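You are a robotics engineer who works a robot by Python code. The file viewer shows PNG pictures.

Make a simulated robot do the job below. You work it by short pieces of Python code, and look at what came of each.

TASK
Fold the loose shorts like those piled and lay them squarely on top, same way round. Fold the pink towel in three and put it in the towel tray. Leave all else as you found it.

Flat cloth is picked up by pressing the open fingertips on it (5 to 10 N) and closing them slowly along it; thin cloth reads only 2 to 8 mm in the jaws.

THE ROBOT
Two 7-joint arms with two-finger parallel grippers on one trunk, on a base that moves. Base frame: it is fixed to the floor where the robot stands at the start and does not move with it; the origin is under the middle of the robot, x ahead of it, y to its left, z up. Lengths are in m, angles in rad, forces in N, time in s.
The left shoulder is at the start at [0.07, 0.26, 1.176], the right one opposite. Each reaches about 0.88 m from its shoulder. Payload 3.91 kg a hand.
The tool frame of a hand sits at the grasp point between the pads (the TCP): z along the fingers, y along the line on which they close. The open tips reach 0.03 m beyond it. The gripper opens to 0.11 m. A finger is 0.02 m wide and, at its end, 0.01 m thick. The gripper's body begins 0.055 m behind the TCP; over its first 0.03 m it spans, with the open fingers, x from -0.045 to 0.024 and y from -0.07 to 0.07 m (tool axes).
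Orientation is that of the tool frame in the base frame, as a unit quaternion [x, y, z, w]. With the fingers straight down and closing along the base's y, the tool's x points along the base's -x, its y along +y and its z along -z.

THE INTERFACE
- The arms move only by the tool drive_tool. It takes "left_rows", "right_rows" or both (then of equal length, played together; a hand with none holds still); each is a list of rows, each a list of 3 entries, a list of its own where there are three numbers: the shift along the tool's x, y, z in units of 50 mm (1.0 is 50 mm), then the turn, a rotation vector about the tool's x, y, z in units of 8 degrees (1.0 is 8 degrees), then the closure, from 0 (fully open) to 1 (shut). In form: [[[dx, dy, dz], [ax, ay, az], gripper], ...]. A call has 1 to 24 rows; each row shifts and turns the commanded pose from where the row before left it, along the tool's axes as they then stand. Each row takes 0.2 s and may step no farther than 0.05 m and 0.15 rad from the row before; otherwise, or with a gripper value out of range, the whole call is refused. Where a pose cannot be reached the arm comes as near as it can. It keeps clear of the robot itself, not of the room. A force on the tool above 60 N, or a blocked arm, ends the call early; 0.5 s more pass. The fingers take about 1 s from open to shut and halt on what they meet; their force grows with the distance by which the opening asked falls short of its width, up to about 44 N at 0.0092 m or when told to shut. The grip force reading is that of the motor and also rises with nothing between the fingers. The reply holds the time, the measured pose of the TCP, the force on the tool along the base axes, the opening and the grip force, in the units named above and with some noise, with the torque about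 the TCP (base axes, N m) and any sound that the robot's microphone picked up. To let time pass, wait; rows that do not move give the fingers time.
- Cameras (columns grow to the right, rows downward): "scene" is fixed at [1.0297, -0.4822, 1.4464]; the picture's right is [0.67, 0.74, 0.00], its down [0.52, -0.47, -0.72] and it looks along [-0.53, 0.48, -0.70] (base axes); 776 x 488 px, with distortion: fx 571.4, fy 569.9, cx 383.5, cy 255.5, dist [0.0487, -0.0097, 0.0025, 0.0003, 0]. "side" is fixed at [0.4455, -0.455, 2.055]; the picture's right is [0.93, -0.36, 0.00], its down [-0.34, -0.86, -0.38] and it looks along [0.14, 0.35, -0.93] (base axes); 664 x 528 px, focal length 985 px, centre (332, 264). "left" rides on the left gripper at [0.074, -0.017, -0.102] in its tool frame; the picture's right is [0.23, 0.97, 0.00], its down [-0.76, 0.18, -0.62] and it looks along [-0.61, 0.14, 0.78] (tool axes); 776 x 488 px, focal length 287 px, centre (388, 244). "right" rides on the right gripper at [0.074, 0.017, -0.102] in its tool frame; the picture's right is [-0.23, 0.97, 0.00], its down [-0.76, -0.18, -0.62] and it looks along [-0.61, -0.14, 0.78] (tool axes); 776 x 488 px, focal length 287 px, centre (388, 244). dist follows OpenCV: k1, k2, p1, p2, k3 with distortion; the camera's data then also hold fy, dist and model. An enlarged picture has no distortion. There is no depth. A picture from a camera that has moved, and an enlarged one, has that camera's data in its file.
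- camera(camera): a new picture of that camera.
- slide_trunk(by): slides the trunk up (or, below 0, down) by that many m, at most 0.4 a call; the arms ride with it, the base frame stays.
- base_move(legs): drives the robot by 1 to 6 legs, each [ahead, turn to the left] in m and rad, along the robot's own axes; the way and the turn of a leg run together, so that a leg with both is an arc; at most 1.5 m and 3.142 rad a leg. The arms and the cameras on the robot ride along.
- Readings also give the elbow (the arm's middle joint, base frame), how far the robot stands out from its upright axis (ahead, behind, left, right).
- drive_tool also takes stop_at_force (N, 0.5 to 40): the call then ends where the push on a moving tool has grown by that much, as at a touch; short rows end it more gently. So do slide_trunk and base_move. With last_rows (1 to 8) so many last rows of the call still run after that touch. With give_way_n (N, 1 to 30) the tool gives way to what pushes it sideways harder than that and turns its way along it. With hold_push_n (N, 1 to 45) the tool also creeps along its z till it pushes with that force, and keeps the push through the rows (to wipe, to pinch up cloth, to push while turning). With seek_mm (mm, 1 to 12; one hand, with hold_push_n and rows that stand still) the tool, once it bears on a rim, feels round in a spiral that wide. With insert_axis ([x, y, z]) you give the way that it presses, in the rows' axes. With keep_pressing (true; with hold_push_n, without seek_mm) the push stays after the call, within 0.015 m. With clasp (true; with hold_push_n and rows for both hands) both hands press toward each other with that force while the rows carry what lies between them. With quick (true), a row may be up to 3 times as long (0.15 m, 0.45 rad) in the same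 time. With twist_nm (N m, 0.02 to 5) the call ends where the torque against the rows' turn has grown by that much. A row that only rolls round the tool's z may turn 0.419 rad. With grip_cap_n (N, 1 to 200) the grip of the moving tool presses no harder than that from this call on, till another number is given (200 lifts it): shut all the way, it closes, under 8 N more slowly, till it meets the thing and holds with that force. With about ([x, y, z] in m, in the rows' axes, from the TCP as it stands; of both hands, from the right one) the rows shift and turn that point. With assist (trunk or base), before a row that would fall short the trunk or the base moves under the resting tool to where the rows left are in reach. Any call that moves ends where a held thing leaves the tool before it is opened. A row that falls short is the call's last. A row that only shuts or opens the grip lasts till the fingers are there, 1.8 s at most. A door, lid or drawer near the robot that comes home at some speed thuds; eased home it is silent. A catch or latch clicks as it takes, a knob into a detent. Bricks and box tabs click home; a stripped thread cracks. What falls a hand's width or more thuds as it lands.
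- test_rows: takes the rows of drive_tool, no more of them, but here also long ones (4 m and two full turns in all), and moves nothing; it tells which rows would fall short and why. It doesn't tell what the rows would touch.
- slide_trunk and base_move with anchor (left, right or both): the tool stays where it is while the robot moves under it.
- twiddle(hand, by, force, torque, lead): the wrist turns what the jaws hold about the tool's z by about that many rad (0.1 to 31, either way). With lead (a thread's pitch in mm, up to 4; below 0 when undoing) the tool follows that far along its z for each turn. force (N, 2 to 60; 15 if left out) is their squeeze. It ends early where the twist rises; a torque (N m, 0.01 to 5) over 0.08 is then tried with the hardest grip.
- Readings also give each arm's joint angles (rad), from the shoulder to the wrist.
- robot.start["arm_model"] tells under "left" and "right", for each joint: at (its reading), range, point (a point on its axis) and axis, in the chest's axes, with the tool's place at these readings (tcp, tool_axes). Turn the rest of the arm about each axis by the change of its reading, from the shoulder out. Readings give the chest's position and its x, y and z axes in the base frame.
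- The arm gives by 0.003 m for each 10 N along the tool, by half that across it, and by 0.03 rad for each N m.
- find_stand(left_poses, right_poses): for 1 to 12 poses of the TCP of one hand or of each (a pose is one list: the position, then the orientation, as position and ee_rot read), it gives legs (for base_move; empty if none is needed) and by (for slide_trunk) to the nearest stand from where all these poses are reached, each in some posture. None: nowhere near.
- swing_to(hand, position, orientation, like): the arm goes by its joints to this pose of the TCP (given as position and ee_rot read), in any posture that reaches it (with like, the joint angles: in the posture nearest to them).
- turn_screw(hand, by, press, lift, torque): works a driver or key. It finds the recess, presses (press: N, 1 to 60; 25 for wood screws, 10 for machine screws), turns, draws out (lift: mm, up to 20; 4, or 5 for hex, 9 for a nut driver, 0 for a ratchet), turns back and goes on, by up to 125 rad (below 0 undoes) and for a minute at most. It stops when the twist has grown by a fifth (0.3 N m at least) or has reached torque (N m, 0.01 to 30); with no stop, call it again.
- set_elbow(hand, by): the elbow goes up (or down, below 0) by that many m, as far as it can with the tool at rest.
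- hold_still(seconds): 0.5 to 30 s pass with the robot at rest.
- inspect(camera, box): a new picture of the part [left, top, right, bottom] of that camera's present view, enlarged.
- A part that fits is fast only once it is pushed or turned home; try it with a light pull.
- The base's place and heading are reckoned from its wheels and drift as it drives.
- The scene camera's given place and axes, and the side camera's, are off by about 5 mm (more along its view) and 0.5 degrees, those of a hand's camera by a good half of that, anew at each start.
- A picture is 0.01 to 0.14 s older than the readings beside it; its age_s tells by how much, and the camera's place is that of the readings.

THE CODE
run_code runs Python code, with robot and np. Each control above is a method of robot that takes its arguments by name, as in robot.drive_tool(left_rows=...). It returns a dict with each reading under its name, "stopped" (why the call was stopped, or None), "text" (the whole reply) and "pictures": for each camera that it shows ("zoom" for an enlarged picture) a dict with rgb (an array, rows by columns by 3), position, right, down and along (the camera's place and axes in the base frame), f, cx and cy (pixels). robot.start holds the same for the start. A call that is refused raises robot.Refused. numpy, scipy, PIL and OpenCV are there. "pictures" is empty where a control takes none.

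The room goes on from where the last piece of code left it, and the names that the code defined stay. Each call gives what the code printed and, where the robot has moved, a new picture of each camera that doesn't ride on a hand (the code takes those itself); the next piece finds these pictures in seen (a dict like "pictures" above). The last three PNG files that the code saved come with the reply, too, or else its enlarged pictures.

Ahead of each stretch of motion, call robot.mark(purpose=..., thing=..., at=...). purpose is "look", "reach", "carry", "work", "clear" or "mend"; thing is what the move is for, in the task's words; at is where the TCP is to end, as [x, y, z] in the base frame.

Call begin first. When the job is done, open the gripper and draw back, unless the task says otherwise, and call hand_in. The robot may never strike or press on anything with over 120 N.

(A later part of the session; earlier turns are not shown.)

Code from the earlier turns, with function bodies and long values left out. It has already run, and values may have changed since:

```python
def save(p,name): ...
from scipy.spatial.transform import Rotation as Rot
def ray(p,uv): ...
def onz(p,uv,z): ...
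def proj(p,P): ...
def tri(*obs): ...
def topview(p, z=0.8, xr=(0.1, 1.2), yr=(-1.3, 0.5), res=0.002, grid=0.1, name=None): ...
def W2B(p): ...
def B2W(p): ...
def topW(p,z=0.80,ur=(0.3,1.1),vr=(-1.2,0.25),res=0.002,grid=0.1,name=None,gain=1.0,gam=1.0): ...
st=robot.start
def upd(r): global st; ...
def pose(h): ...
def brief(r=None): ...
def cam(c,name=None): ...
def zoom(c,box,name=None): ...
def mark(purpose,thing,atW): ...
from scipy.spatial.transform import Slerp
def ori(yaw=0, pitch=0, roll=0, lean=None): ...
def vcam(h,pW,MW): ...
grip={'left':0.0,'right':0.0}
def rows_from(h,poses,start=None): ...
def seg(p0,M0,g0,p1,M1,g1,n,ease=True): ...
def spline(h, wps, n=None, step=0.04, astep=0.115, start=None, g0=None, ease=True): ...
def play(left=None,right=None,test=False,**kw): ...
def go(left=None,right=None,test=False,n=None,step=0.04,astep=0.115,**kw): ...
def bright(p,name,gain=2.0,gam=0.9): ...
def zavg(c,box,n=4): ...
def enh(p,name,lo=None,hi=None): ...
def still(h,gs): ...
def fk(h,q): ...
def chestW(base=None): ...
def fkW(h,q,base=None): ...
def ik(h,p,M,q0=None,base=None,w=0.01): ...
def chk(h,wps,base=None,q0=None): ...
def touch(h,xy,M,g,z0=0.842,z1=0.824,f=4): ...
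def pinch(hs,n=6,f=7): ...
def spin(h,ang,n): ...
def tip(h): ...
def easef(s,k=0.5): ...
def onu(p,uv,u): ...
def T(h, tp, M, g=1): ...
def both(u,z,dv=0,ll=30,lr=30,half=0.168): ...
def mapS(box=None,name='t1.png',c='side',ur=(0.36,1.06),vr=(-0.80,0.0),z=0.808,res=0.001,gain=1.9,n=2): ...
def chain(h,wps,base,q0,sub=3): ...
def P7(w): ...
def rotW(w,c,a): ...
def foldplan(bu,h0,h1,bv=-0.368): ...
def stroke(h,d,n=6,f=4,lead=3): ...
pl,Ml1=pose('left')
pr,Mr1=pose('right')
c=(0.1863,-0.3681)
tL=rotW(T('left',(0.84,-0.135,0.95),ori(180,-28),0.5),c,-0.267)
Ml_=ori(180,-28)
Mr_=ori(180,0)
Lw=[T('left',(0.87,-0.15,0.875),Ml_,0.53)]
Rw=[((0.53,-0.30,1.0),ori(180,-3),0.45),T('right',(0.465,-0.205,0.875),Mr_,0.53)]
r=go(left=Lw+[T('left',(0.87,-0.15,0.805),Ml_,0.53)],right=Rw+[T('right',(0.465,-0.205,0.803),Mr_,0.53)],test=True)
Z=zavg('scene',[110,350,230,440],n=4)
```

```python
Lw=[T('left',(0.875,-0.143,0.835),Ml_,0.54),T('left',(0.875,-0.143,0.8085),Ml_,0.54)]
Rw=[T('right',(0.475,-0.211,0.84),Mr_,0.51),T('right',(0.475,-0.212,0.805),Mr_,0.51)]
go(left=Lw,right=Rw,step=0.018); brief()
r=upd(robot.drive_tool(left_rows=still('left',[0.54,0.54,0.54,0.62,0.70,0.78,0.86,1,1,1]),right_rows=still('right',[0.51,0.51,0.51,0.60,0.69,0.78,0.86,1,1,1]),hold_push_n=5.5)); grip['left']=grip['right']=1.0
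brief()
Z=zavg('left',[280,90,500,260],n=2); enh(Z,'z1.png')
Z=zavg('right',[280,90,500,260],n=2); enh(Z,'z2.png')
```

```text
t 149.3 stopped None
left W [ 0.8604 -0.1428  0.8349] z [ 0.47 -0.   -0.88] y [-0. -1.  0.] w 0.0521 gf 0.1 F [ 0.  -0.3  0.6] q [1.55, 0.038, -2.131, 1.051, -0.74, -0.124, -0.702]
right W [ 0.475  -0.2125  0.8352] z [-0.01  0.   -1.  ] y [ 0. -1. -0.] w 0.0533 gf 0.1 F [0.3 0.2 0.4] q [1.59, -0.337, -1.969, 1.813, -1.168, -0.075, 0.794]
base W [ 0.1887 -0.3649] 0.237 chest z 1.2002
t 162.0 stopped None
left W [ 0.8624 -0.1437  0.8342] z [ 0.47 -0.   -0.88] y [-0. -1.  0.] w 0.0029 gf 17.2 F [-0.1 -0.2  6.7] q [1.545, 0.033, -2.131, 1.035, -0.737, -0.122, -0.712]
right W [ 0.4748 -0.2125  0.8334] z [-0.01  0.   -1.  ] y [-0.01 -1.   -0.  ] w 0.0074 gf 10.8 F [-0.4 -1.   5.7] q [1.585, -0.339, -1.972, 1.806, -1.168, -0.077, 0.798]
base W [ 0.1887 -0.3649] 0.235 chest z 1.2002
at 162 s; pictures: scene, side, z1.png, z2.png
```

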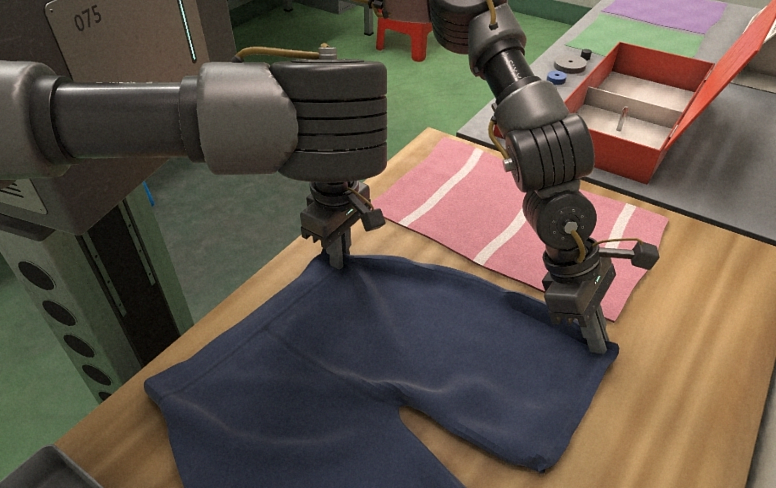

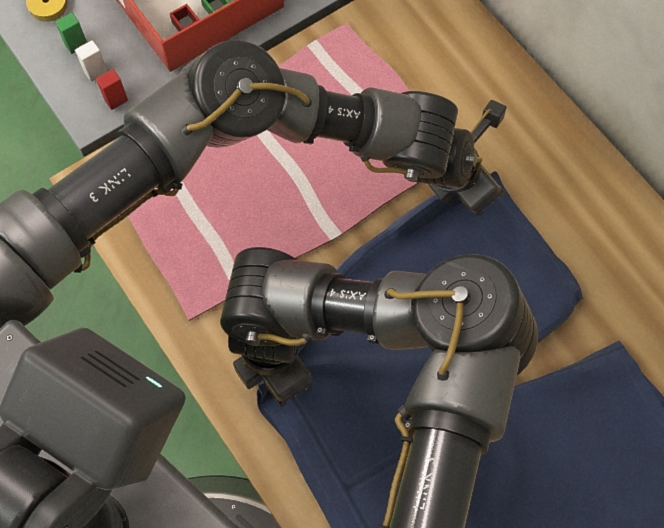

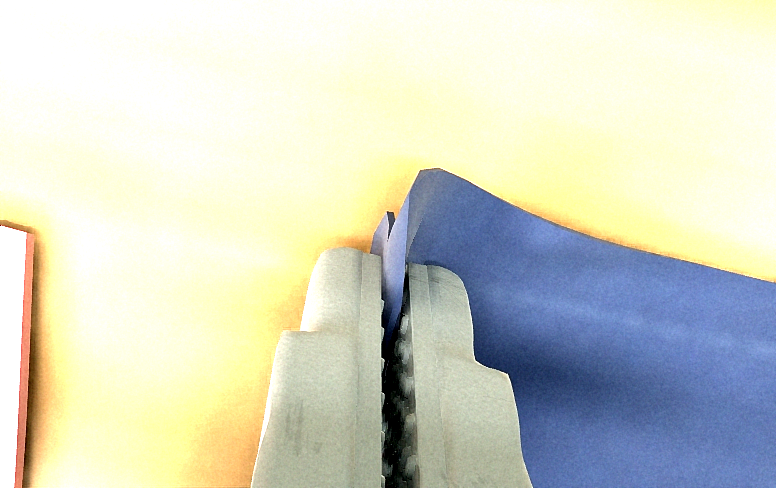

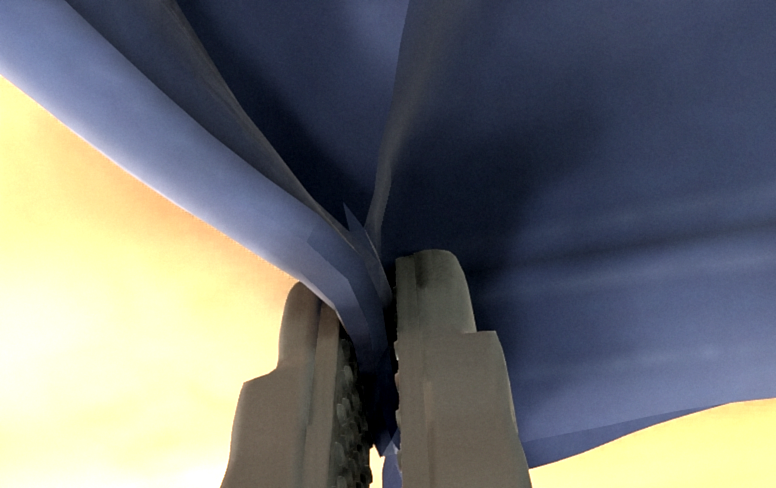

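```python
print('right waist corner',B2W(onz(seen['scene'],(145,383),0.82)),B2W(onz(seen['scene'],(145,383),0.81)))
A_L=[T('left',(0.872,-0.148,0.86),ori(181,-30)),T('left',(0.862,-0.185,0.935),ori(186,-33)),T('left',(0.852,-0.245,0.998),ori(191,-36))]
A_R=[T('right',(0.473,-0.218,0.85),ori(181,0)),T('right',(0.47,-0.255,0.905),ori(186,0)),T('right',(0.466,-0.315,0.948),ori(191,0))]
c=(0.1887,-0.3649)
print(rotW(A_L[-1],c,-0.45)[0],rotW(A_R[-1],c,-0.45)[0])
B_L=[rotW(A_L[-1],c,-0.45),T('left',(0.853,-0.63,0.92),ori(168,-40)),T('left',(0.853,-0.672,0.83),ori(168,-42))]
B_R=[rotW(A_R[-1],c,-0.45),T('right',(0.468,-0.50,0.895),ori(174,0,lean=(90,12))),T('right',(0.468,-0.53,0.835),ori(180,0,lean=(90,20)))]
q=chk('left',A_L); chk('left',B_L,base=(c[0],c[1],-0.40,1.2),q0=q)
q=chk('right',A_R); chk('right',B_R,base=(c[0],c[1],-0.40,1.2),q0=q)
r=go(left=A_L,right=A_R,test=True)
if 'every row' in r['text']:
    mark('work','loose shorts',B_L[-1][0])
    go(left=A_L,right=A_R,step=0.028); brief()
```

```text
right waist corner [ 0.4068 -0.5395  0.82  ] [ 0.399  -0.5368  0.81  ]
[ 0.8211 -0.5409  1.0223] [ 0.4601 -0.4406  0.978 ]
left [ 0.857 -0.148  0.886] q [ 1.64  0.07 -2.09  1.18 -0.81 -0.17 -0.63] err 0.000 0.00 elbow [ 0.56 -0.01  1.21]
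left [ 0.846 -0.187  0.96 ] q [ 1.77  0.02 -2.01  1.3  -0.98 -0.23 -0.4 ] err 0.000 0.00 elbow [ 0.56 -0.03  1.26]
left [ 0.835 -0.248  1.022] q [ 1.87 -0.12 -1.93  1.28 -1.15 -0.22 -0.19] err 0.000 0.00 elbow [ 0.56 -0.09  1.3 ]
left [ 0.821 -0.541  1.022] q [ 1.9   0.11 -1.96  1.56 -1.24 -0.29  0.01] err 0.000 0.00 elbow [ 0.69 -0.28  1.31]
left [ 0.834 -0.626  0.943] q [ 1.72 -0.16 -2.07  1.12 -1.11 -0.35 -0.06] err 0.000 0.00 elbow [ 0.66 -0.37  1.24]
left [ 0.833 -0.668  0.852] q [ 1.49 -0.34 -2.2   0.73 -0.95 -0.34 -0.19] err 0.000 0.00 elbow [ 0.62 -0.42  1.15]
right [ 0.473 -0.218  0.88 ] q [ 1.68 -0.32 -1.88  1.9  -1.21 -0.01  0.84] err 0.000 0.00 elbow [ 0.62 -0.38  1.23]
right [ 0.47  -0.255  0.935] q [ 1.8  -0.23 -1.78  2.1  -1.24  0.06  0.88] err 0.000 0.00 elbow [ 0.63 -0.41  1.28]
right [ 0.466 -0.315  0.978] q [ 1.9  -0.1  -1.69  2.35 -1.23  0.13  0.93] err 0.000 0.00 elbow [ 0.64 -0.46  1.32]
right [ 0.46  -0.441  0.978] q [ 1.91 -0.22 -1.68  2.21 -1.23  0.16  0.73] err 0.000 0.00 elbow [ 0.51 -0.66  1.32]
right [ 0.468 -0.506  0.924] q [ 1.7   0.1  -1.79  2.31 -1.13 -0.09  0.31] err 0.000 0.00 elbow [ 0.5  -0.79  1.24]
right [ 0.468 -0.54   0.863] q [ 1.5   0.32 -1.87  2.26 -1.01 -0.21 -0.14] err 0.000 0.00 elbow [ 0.45 -0.86  1.17]
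every row is in reach
t 164.5 stopped None
left W [ 0.8367 -0.2484  1.019 ] z [ 0.58  0.12 -0.81] y [ 0.2  -0.98 -0.  ] w 0.0028 gf 17.1 F [-0.1 -0.2 -0.8] q [1.847, -0.122, -1.904, 1.267, -1.171, -0.244, -0.208]
right W [ 0.4666 -0.3148  0.9763] z [ 0.  0. -1.] y [ 0.19 -0.98 -0.  ] w 0.0067 gf 7.2 F [ 0.8  0.4 -0.6] q [1.936, -0.11, -1.73, 2.356, -1.175, 0.117, 0.932]
base W [ 0.1887 -0.3649] 0.237 chest z 1.1998
at 165 s; pictures: scene, side
```

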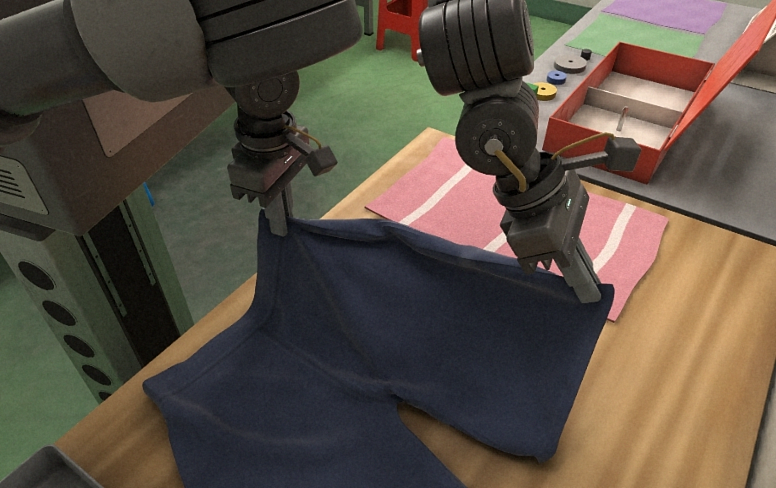

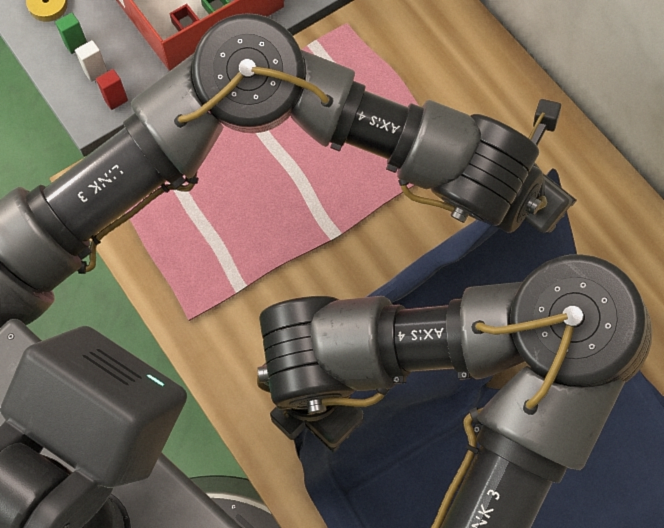

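```python
upd(robot.base_move(legs=[[0,-0.45]])); brief()
Sx=cam('scene','s.png')
r=upd(robot.base_move(legs=[[0,-0.21]],anchor='both')); brief()
L17=cam('left','l.png'); R23=cam('right','r.png')
```

```text
t 166.9 stopped None
left W [ 0.8245 -0.5418  1.0183] z [ 0.57 -0.15 -0.81] y [-0.25 -0.97  0.  ] w 0.0028 gf 16.9 F [-0.7 -0.3 -0.8] q [1.845, -0.122, -1.904, 1.267, -1.171, -0.246, -0.206]
right W [ 0.4624 -0.4411  0.9761] z [ 0. -0. -1.] y [-0.25 -0.97 -0.  ] w 0.0066 gf 7.3 F [ 0.6  0.3 -0.5] q [1.936, -0.113, -1.73, 2.353, -1.176, 0.119, 0.927]
base W [ 0.1853 -0.3665] -0.215 chest z 1.1998
t 169.8 stopped None
left W [ 0.8243 -0.5413  1.0183] z [ 0.57 -0.14 -0.81] y [-0.25 -0.97 -0.  ] w 0.0028 gf 16.5 F [-0.3 -0.7 -0.9] q [1.862, 0.159, -1.901, 1.56, -1.292, -0.337, -0.005]
right W [ 0.462  -0.4409  0.976 ] z [-0. -0. -1.] y [-0.25 -0.97  0.  ] w 0.0066 gf 7.8 F [ 0.5  0.1 -0.4] q [1.936, -0.251, -1.707, 2.173, -1.185, 0.166, 0.691]
base W [ 0.1857 -0.3691] -0.422 chest z 1.1998
at 170 s; pictures: scene, side, s.png, l.png, r.png
```

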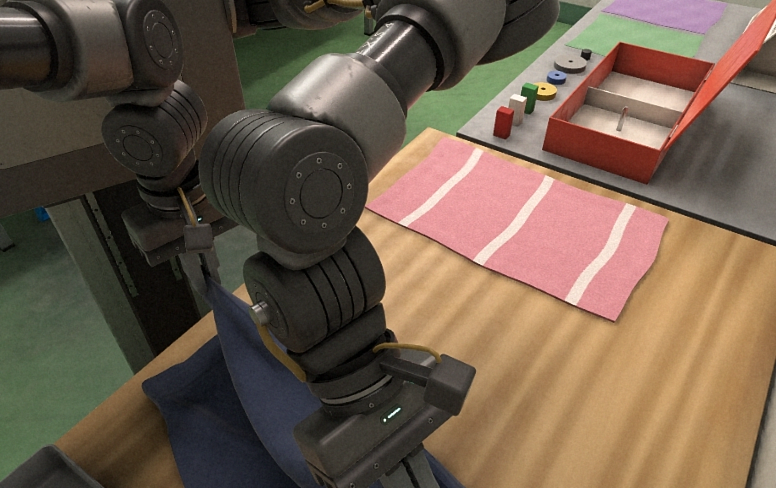

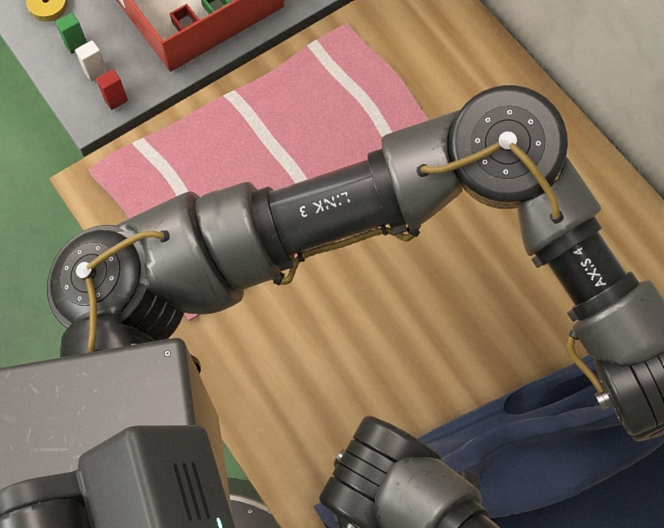

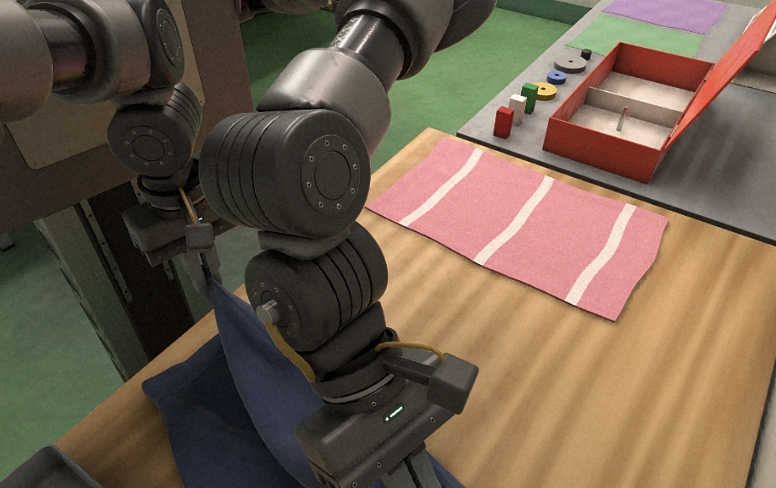

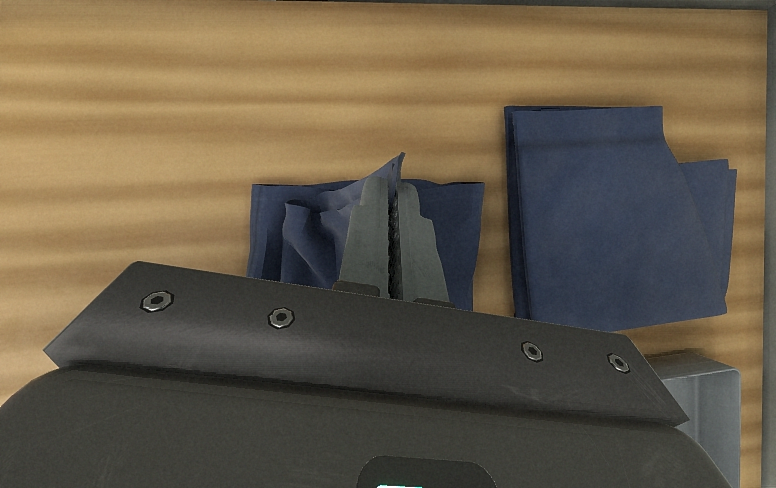

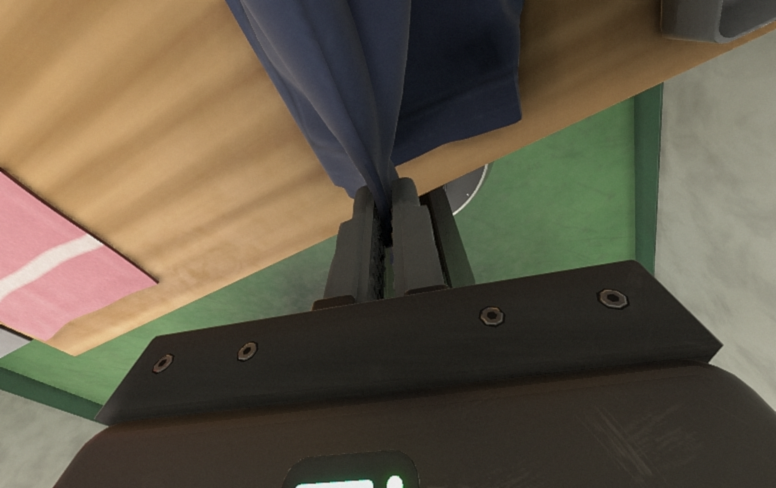

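```python
Z=zavg('left',[225,130,505,300],n=3); enh(Z,'z1.png')
for uv in [(252,184),(485,182),(288,203),(506,106),(662,106)]: print(uv,B2W(onz(L17,uv,0.812)))
for uv in [(520,120),(395,167),(345,192)]: print(uv,B2W(onz(R23,uv,0.818)))
Z2_=zavg('side',[380,330,664,528],n=3); enh(Z2_,'z2.png')
topW(Z2_,z=0.812,ur=(0.5,0.95),vr=(-0.65,-0.3),res=0.0006,name='t1.png',gain=1.9,grid=0.05)
```

```text
(252, 184) [ 0.8814 -0.4239  0.812 ]
(485, 182) [ 0.8723 -0.6907  0.812 ]
(288, 203) [ 0.8591 -0.4599  0.812 ]
(506, 106) [ 0.9613 -0.7211  0.812 ]
(662, 106) [ 0.9594 -0.9367  0.812 ]
(520, 120) [ 0.4138 -0.5458  0.818 ]
(395, 167) [ 0.4258 -0.431   0.818 ]
(345, 192) [ 0.4255 -0.3742  0.818 ]
at 170 s; pictures: z1.png, z2.png, t1.png
```

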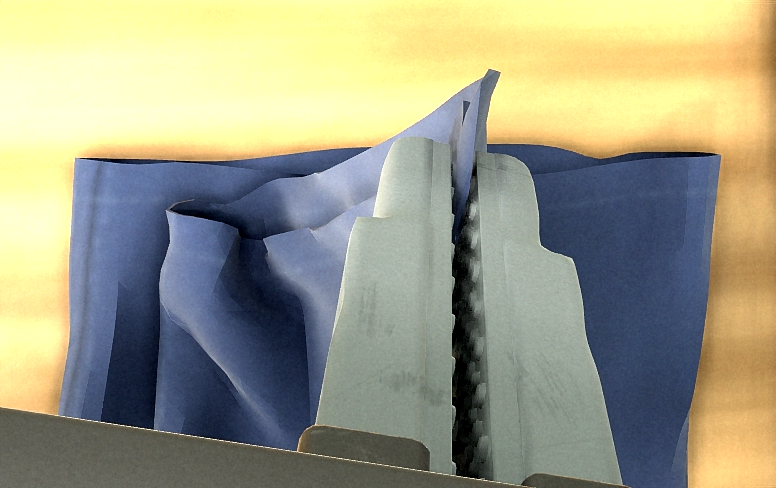

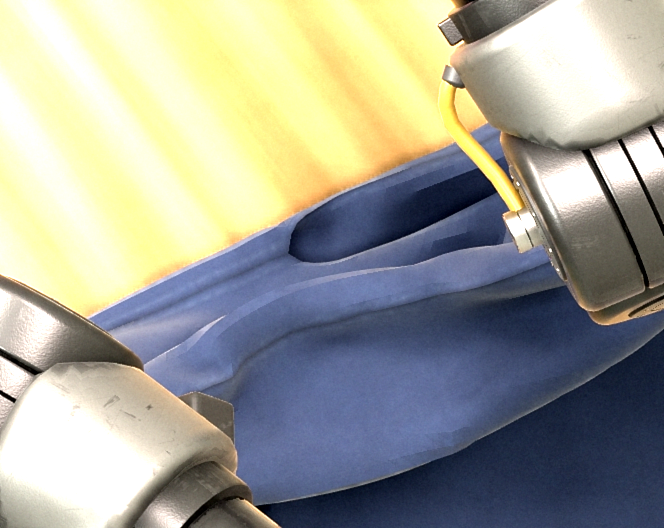

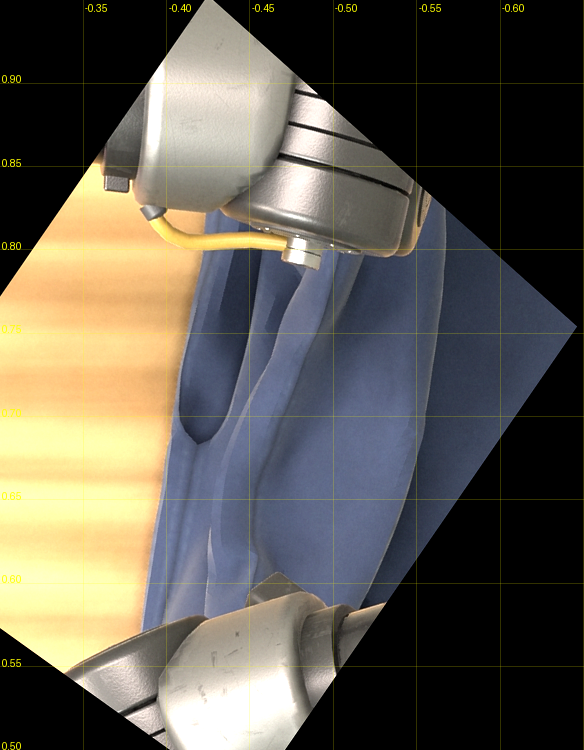

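```python
mark('mend','loose shorts',[0.835,-0.445,1.07])
Lw=[T('left',(0.848,-0.50,1.025),ori(167,-36)),T('left',(0.853,-0.445,1.045),ori(168,-36))]
r=go(left=Lw,test=True)
if 'every row' in r['text']:
    go(left=Lw,step=0.025); brief()
    L18=cam('left','l.png'); Z=zavg('left',[270,110,620,330],n=3); enh(Z,'z1.png')
    Z2_=zavg('scene',[330,330,600,488],n=2); enh(Z2_,'z2.png')
```

```text
every row is in reach
t 172.2 stopped None
left W [ 0.8352 -0.4415  1.0689] z [ 0.58 -0.12 -0.81] y [-0.21 -0.98  0.  ] w 0.0028 gf 16.7 F [-0.3 -0.7 -0.7] q [2.059, 0.384, -2.009, 1.838, -1.253, -0.258, 0.056]
right W [ 0.4619 -0.4413  0.976 ] z [-0. -0. -1.] y [-0.25 -0.97  0.  ] w 0.0066 gf 7.4 F [ 0.5 -0.  -0.4] q [1.936, -0.251, -1.707, 2.173, -1.185, 0.166, 0.691]
base W [ 0.1857 -0.3691] -0.422 chest z 1.1998
at 173 s; pictures: scene, side, l.png, z1.png, z2.png
```

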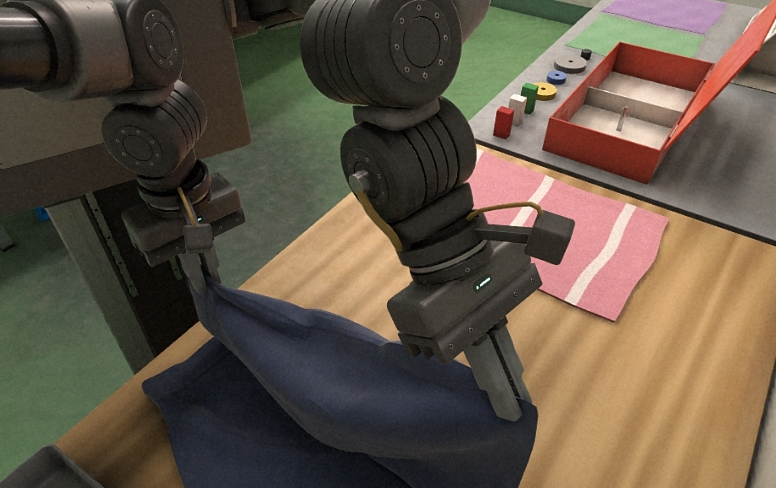

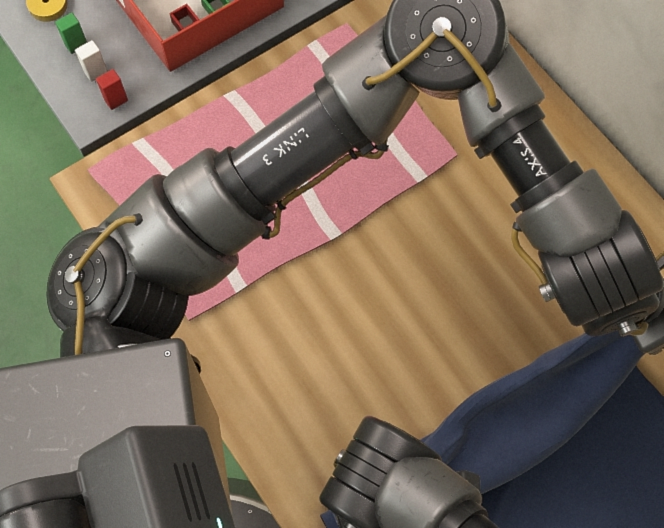

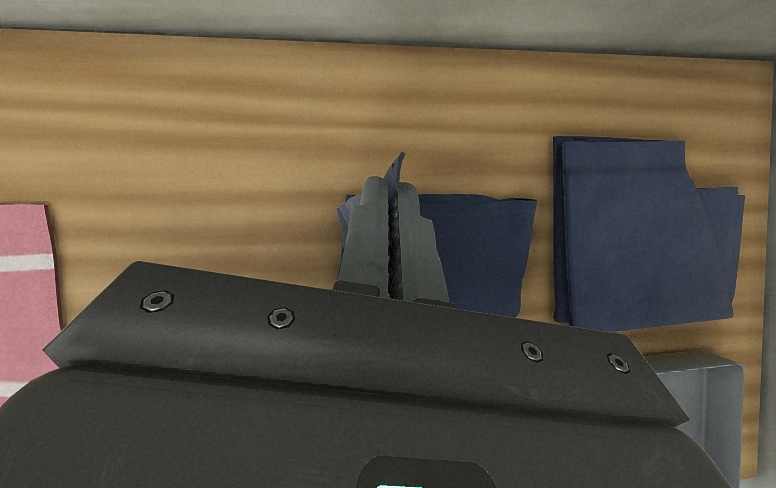

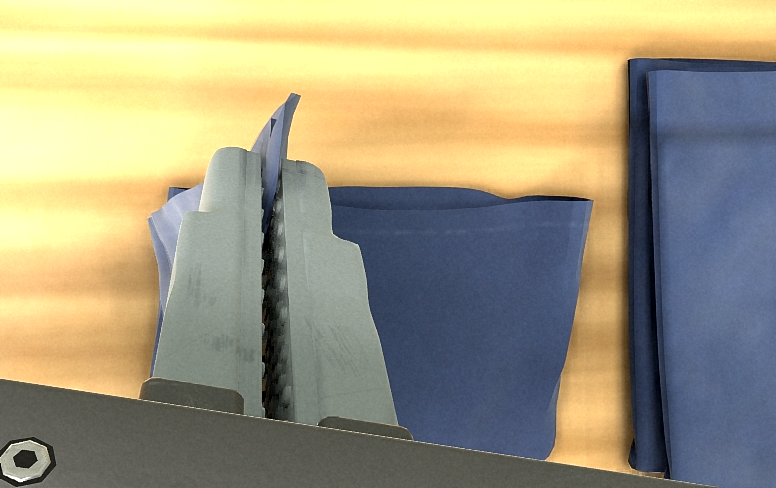

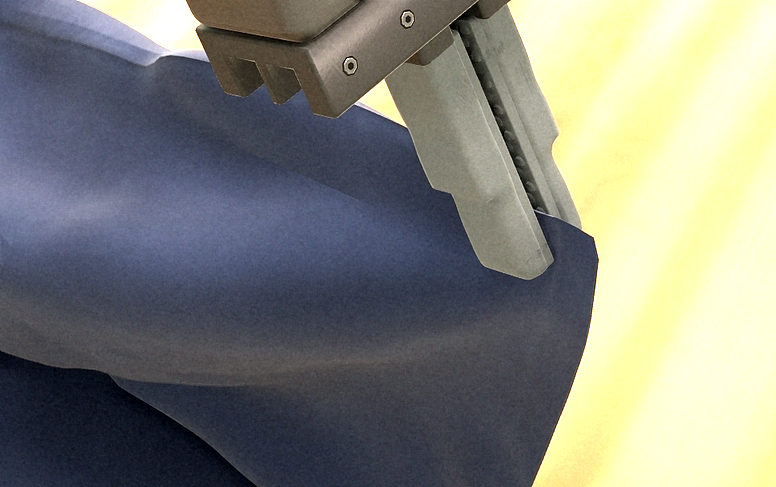

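```python
Lw=[T('left',(0.853,-0.458,1.015),ori(168,-36)),T('left',(0.853,-0.505,0.972),ori(168,-37)),T('left',(0.852,-0.57,0.915),ori(168,-39)),T('left',(0.851,-0.63,0.862),ori(169,-41)),T('left',(0.850,-0.664,0.830),ori(170,-42))]
Rw=[T('right',(0.462,-0.447,0.94),ori(167,0)),T('right',(0.461,-0.462,0.925),ori(168,0,lean=(90,4))),T('right',(0.459,-0.487,0.895),ori(172,0,lean=(90,10))),T('right',(0.457,-0.51,0.862),ori(176,0,lean=(90,17))),T('right',(0.456,-0.524,0.838),ori(178,0,lean=(90,22)))]
def sync(Lw,Rw,n):
    # both hands pass their waypoints together
    from scipy.interpolate import PchipInterpolator
    out={}; W={'left':Lw,'right':Rw}; c=np.zeros(len(Lw))
    for h,w in W.items():
        Ps=np.array([pose(h)[0]]+[x[0] for x in w]); Ms=[pose(h)[1]]+[x[1] for x in w]
        c=np.maximum(c,np.linalg.norm(np.diff(Ps,axis=0),axis=1)/0.04)
        c=np.maximum(c,[Rot.from_matrix(Ms[i].T@Ms[i+1]).magnitude()/0.115 for i in range(len(w))])
    Tt=np.concatenate([[0],np.cumsum(np.maximum(c,1e-3))])
    for h,w in W.items():
        Ps=np.array([pose(h)[0]]+[x[0] for x in w]); f=PchipInterpolator(Tt,Ps); sl=Slerp(Tt,Rot.from_matrix([pose(h)[1]]+[x[1] for x in w])); G=[grip[h]]+[x[2] for x in w]
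        ts=[min(easef(i/n,0.4)*Tt[-1],Tt[-1]) for i in range(1,n+1)]
        out[h]=[(f(t),sl(t).as_matrix(),float(np.interp(t,Tt,G))) for t in ts]
    return out
P=sync(Lw,Rw,16)
r=play(**P,test=True)
if 'every row' in r['text']:
    mark('work','loose shorts',Lw[-1][0])
    play(**P); brief()
    L19=cam('left','l.png'); R24=cam('right','r.png')
```

```text
every row is in reach
t 176.9 stopped None
left W [ 0.8308 -0.6605  0.8522] z [ 0.66 -0.11 -0.74] y [-0.17 -0.99  0.  ] w 0.0028 gf 16.6 F [-0.1 -0.1  0.4] q [1.482, -0.257, -2.08, 0.812, -1.018, -0.459, -0.187]
right W [ 0.4551 -0.5354  0.8656] z [ 0.    0.37 -0.93] y [-0.04 -0.93 -0.37] w 0.0066 gf 7.1 F [ 0.3  0.4 -1. ] q [1.538, 0.295, -1.918, 2.274, -0.92, -0.222, -0.094]
base W [ 0.1857 -0.3691] -0.422 chest z 1.1988
at 177 s; pictures: scene, side, l.png, r.png
```

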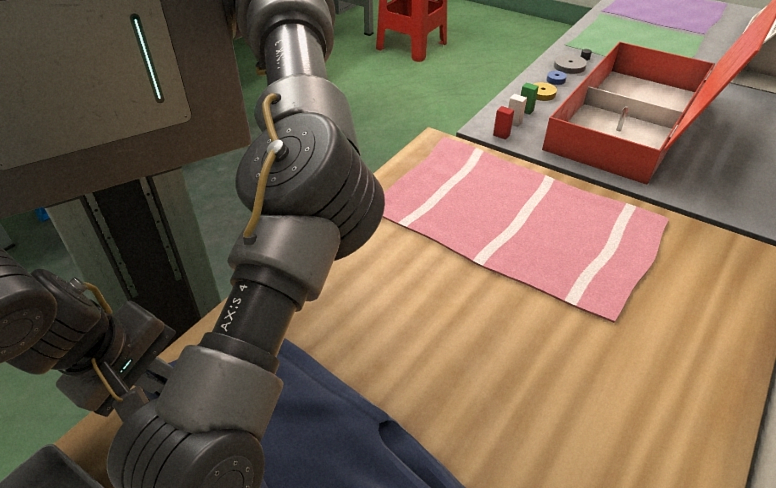

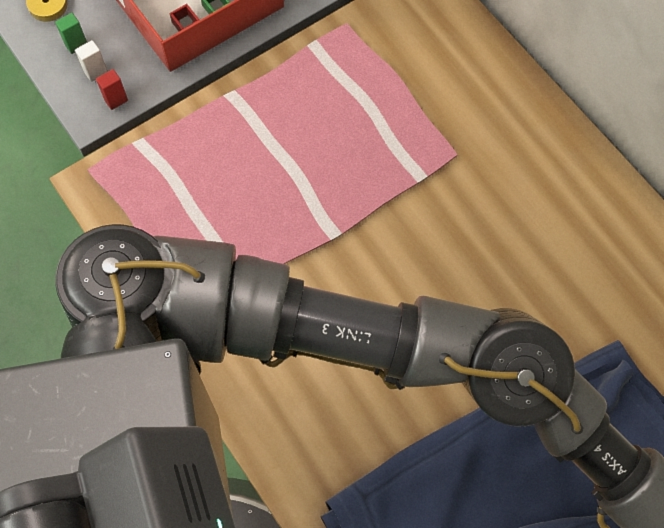

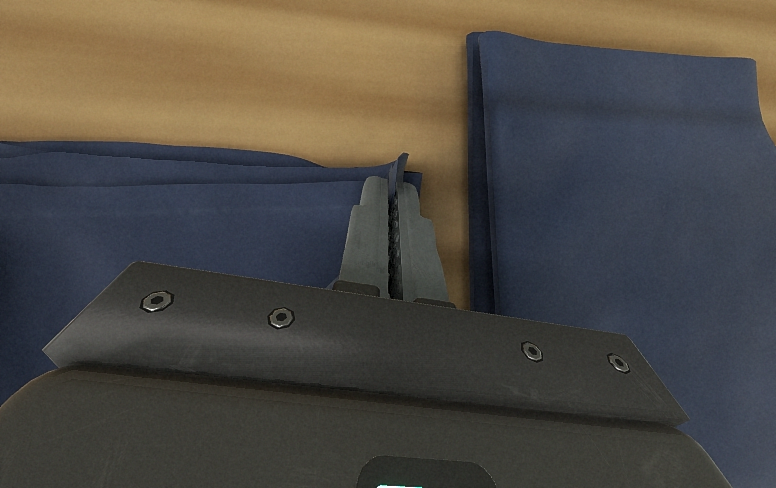

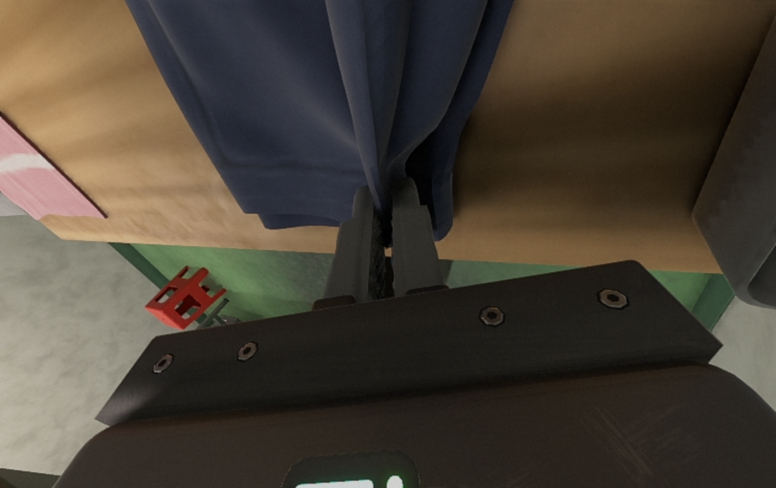

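```python
pl,Ml1=pose('left'); pr,Mr1=pose('right')
mark('clear','loose shorts',pr+np.array([0,-0.03,0.1]))
dl=np.array([0,-0.012,0.002]); dr=np.array([0,-0.012,0.002])
play(left=[(pl+dl*0.5,Ml1,0.85),(pl+dl,Ml1,0.68),(pl+dl,Ml1,0.68)],right=[(pr+dr*0.5,Mr1,0.85),(pr+dr,Mr1,0.68),(pr+dr,Mr1,0.68)]); brief()
L20=cam('left','l.png'); R25=cam('right','r.png')
```

```text
t 178.5 stopped None
left W [ 0.8309 -0.6722  0.8541] z [ 0.66 -0.11 -0.75] y [-0.17 -0.99 -0.  ] w 0.0349 gf 0.1 F [-0.  -0.5 -0.1] q [1.47, -0.298, -2.084, 0.723, -1.009, -0.428, -0.227]
right W [ 0.4557 -0.5471  0.868 ] z [-0.    0.37 -0.93] y [-0.03 -0.93 -0.37] w 0.0356 gf 0.0 F [ 0.1  0.4 -0.9] q [1.546, 0.33, -1.916, 2.276, -0.922, -0.199, -0.131]
base W [ 0.1857 -0.3691] -0.422 chest z 1.1988
at 179 s; pictures: scene, side, l.png, r.png
```

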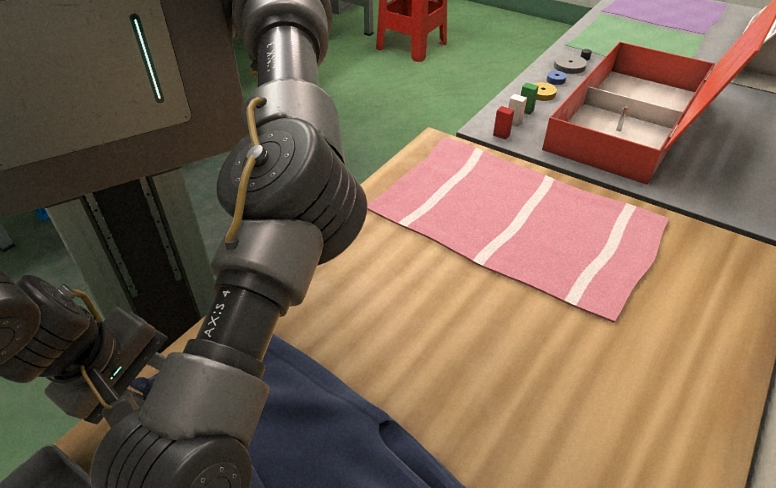

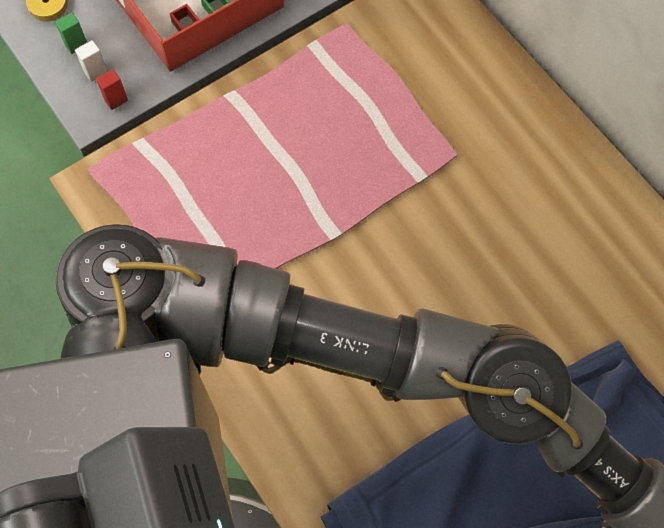

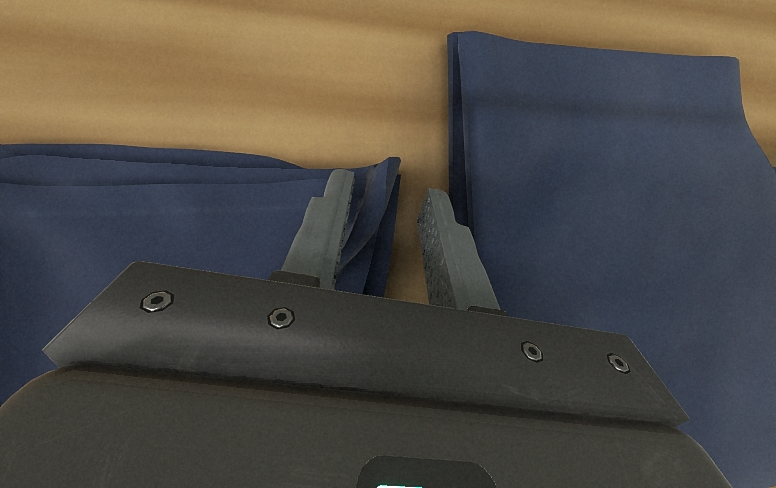

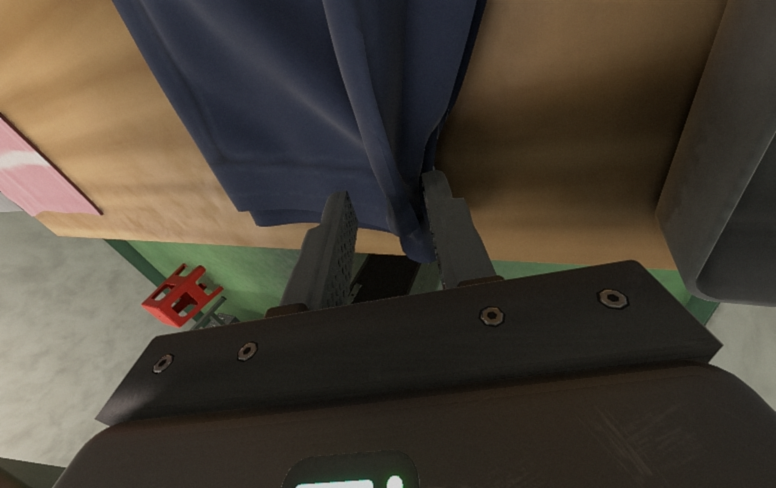

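```python
pl,Ml1=pose('left'); pr,Mr1=pose('right')
Lw=[(pl+np.array([-0.015,-0.003,0.05]),Ml1,0.6),((0.77,-0.55,1.02),ori(172,-28),0.3),((0.74,-0.46,1.08),ori(172,-18),0.2)]
Rw=[(pr+np.array([0,-0.02,0.05]),Mr1,0.6),((0.47,-0.70,1.0),ori(150,0,lean=(60,10)),0.45)]
r=go(left=Lw,right=Rw,test=True)
if 'every row' in r['text']:
    go(left=Lw,right=Rw); brief()
    L21=cam('left'); R26=cam('right')
    Zl=zavg('left',[190,0,620,290],n=3); enh(Zl,'z1.png')
    topW(Zl,z=0.815,ur=(0.36,0.96),vr=(-0.80,-0.30),res=0.0008,name='t1.png',gain=1.8,grid=0.05)
    Zs=zavg('scene',[90,300,480,488],n=3); enh(Zs,'z2.png')
```

```text
every row is in reach
t 181.5 stopped None
left W [ 0.739  -0.4609  1.0803] z [ 0.31 -0.04 -0.95] y [-0.14 -0.99 -0.  ] w 0.0886 gf 0.1 F [ 0.2 -0.7 -0.1] q [2.178, 0.264, -2.007, 1.881, -1.236, 0.176, 0.271]
right W [ 0.469  -0.7     0.9995] z [ 0.09  0.15 -0.98] y [-0.5  -0.85 -0.18] w 0.0606 gf 0.0 F [ 0.2  0.5 -0.3] q [1.965, 0.641, -1.862, 2.377, -1.138, 0.136, 0.283]
base W [ 0.1857 -0.3691] -0.422 chest z 1.1995
at 182 s; pictures: scene, side, z1.png, t1.png, z2.png
```

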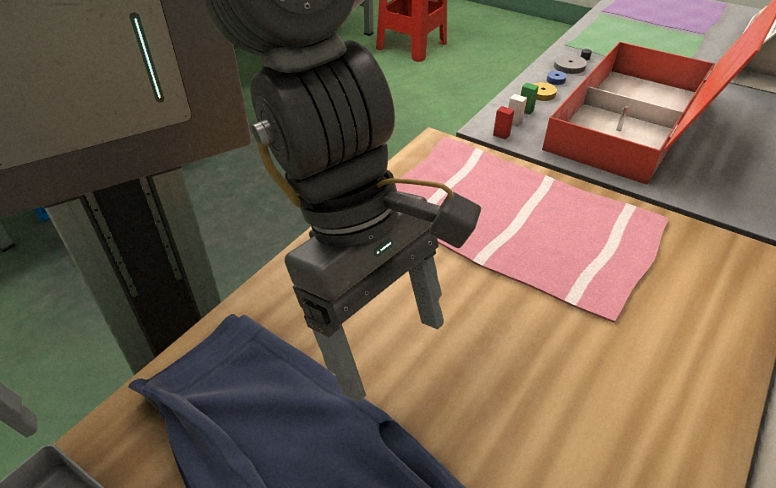

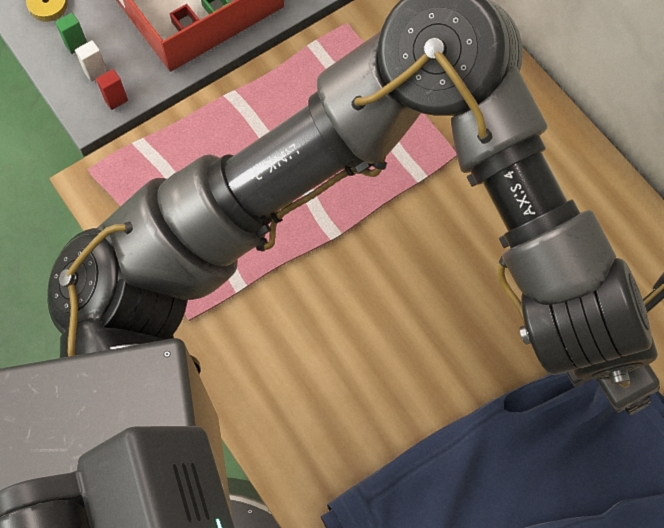

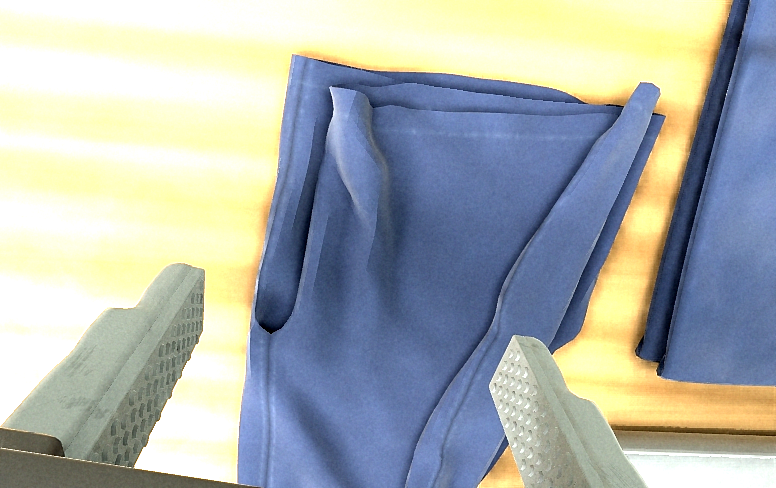

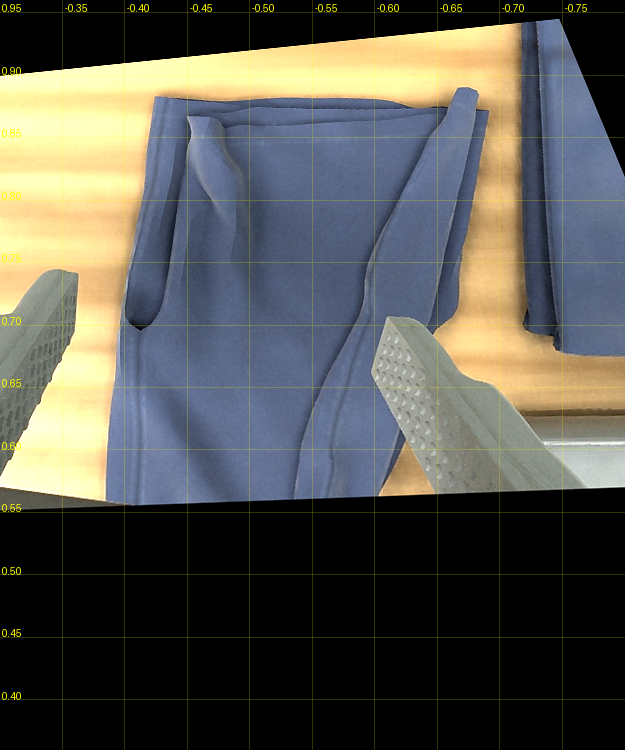

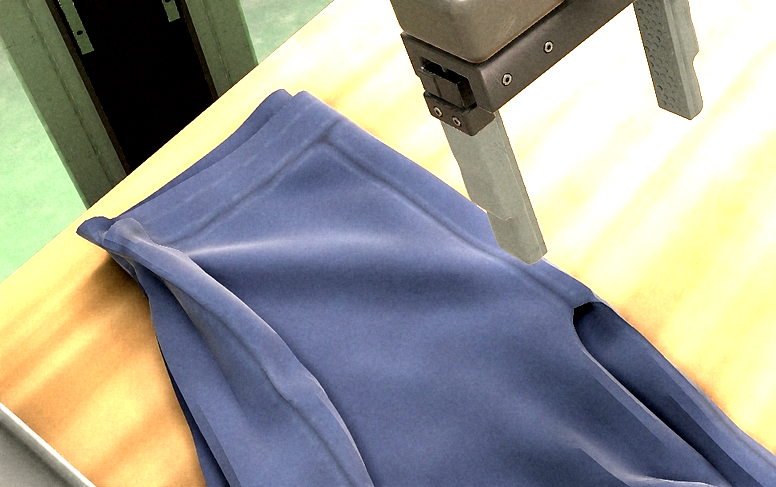

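```python
save(R26,'r.png')
OFF=np.array([0.011,0.004,0.0])
def shifted(p,off=None):
    q=dict(p); q['position']=np.array(p['position'])+W2B(OFF if off is None else off); return q
# offset of the fixed cameras, from the left fingertips
p,M=pose('left'); w=st['left_gripper_width']
for s in (1,-1):
    t=p+0.03*M[:,2]+s*(w/2+0.005)*M[:,1]; print(t,proj(Zs,W2B(t)),proj(shifted(Zs),W2B(t)))
for a,b in [((497,310),(300,365)),((270,332),(574,310))]:
    X,e=tri((Zl,a),(shifted(Zs),b)); print(B2W(X),e)
X,e=tri((L21,(600,215)),(R26,(400,100)))
Z=zavg('right',[100,0,560,290],n=2); enh(Z,'z1.png')
```

```text
[ 0.7412 -0.5109  1.0516] [[553.9723 256.0078]] [[525.4666 249.4378]]
[ 0.7551 -0.4133  1.0519] [[709.6548 111.2746]] [[683.406  105.9865]]
[ 0.7092 -0.5586  0.9771] [0.04524833429477026, 0.04524833429477014]
[ 0.6954 -0.4119  0.8136] [0.0013300011986654974, 0.0013300011986655516]
at 182 s; pictures: r.png, z1.png
```

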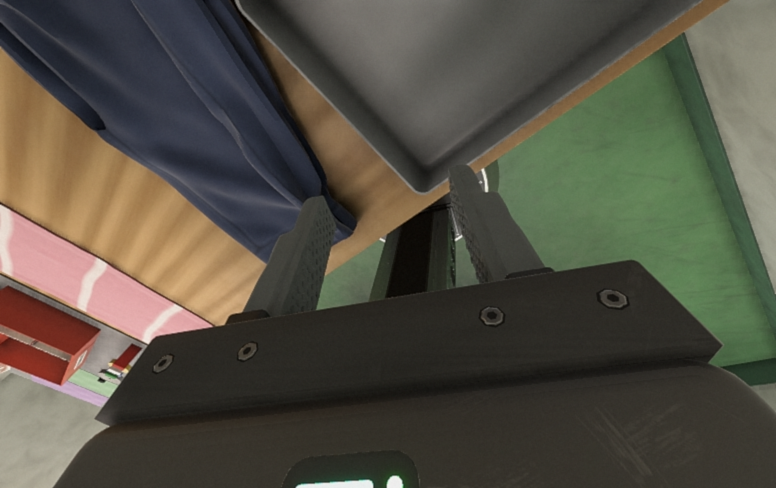

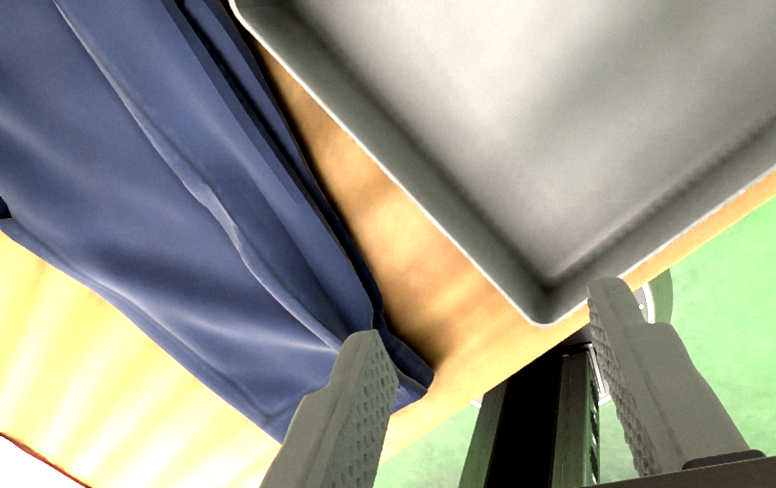

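```python
OFF=np.array([0.008,0.002,0.0])
X,e=tri((Z,(215,200)),(shifted(Zs),(300,365))); print(B2W(X),e)
for z in (0.815,0.83,0.845):
    print(z,'R',[B2W(onz(Z,uv,z))[:2].round(3).tolist() for uv in [(60,10),(110,95),(170,170),(245,265)]])
    print(z,'L',[B2W(onz(Zl,uv,z))[:2].round(3).tolist() for uv in [(580,165),(510,270),(470,360),(430,410),(405,480)]])
    print(z,'S',[B2W(onz(shifted(Zs),uv,z))[:2].round(3).tolist() for uv in [(372,485),(335,405),(250,300),(190,255)]])
for uv in [(418,192),(238,3)]: print([B2W(onz(R26,uv,z)).round(3) for z in (0.85,0.86,0.87)])
X,e=tri((R26,(418,190)),(shifted(seen['scene']),(50,446))); print('tray corner',B2W(X),e)
```

```text
[ 0.5916 -0.5441  0.8277] [0.006743169148074781, 0.006743169148074743]
0.815 R [[0.699, -0.568], [0.667, -0.548], [0.626, -0.536], [0.563, -0.516]]
0.815 L [[0.835, -0.636], [0.758, -0.597], [0.684, -0.577], [0.638, -0.549], [0.569, -0.535]]
0.815 S [[0.661, -0.562], [0.614, -0.541], [0.525, -0.522], [0.471, -0.521]]
0.83 R [[0.689, -0.579], [0.659, -0.56], [0.62, -0.548], [0.561, -0.529]]
0.83 L [[0.833, -0.628], [0.759, -0.591], [0.687, -0.572], [0.643, -0.545], [0.577, -0.531]]
0.83 S [[0.667, -0.566], [0.621, -0.545], [0.534, -0.526], [0.481, -0.526]]
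0.845 R [[0.68, -0.589], [0.651, -0.572], [0.614, -0.56], [0.558, -0.543]]
0.845 L [[0.831, -0.621], [0.759, -0.586], [0.691, -0.567], [0.649, -0.541], [0.585, -0.528]]
0.845 S [[0.673, -0.569], [0.627, -0.549], [0.543, -0.531], [0.491, -0.53]]
[array([ 0.42 , -0.659,  0.85 ]), array([ 0.424, -0.663,  0.86 ]), array([ 0.428, -0.667,  0.87 ])]
[array([ 0.618, -0.656,  0.85 ]), array([ 0.614, -0.661,  0.86 ]), array([ 0.61 , -0.665,  0.87 ])]
tray corner [ 0.4189 -0.6568  0.8477] [0.0023846948243223852, 0.0023846948243224546]
at 182 s; pictures: none, as the robot has not moved
```

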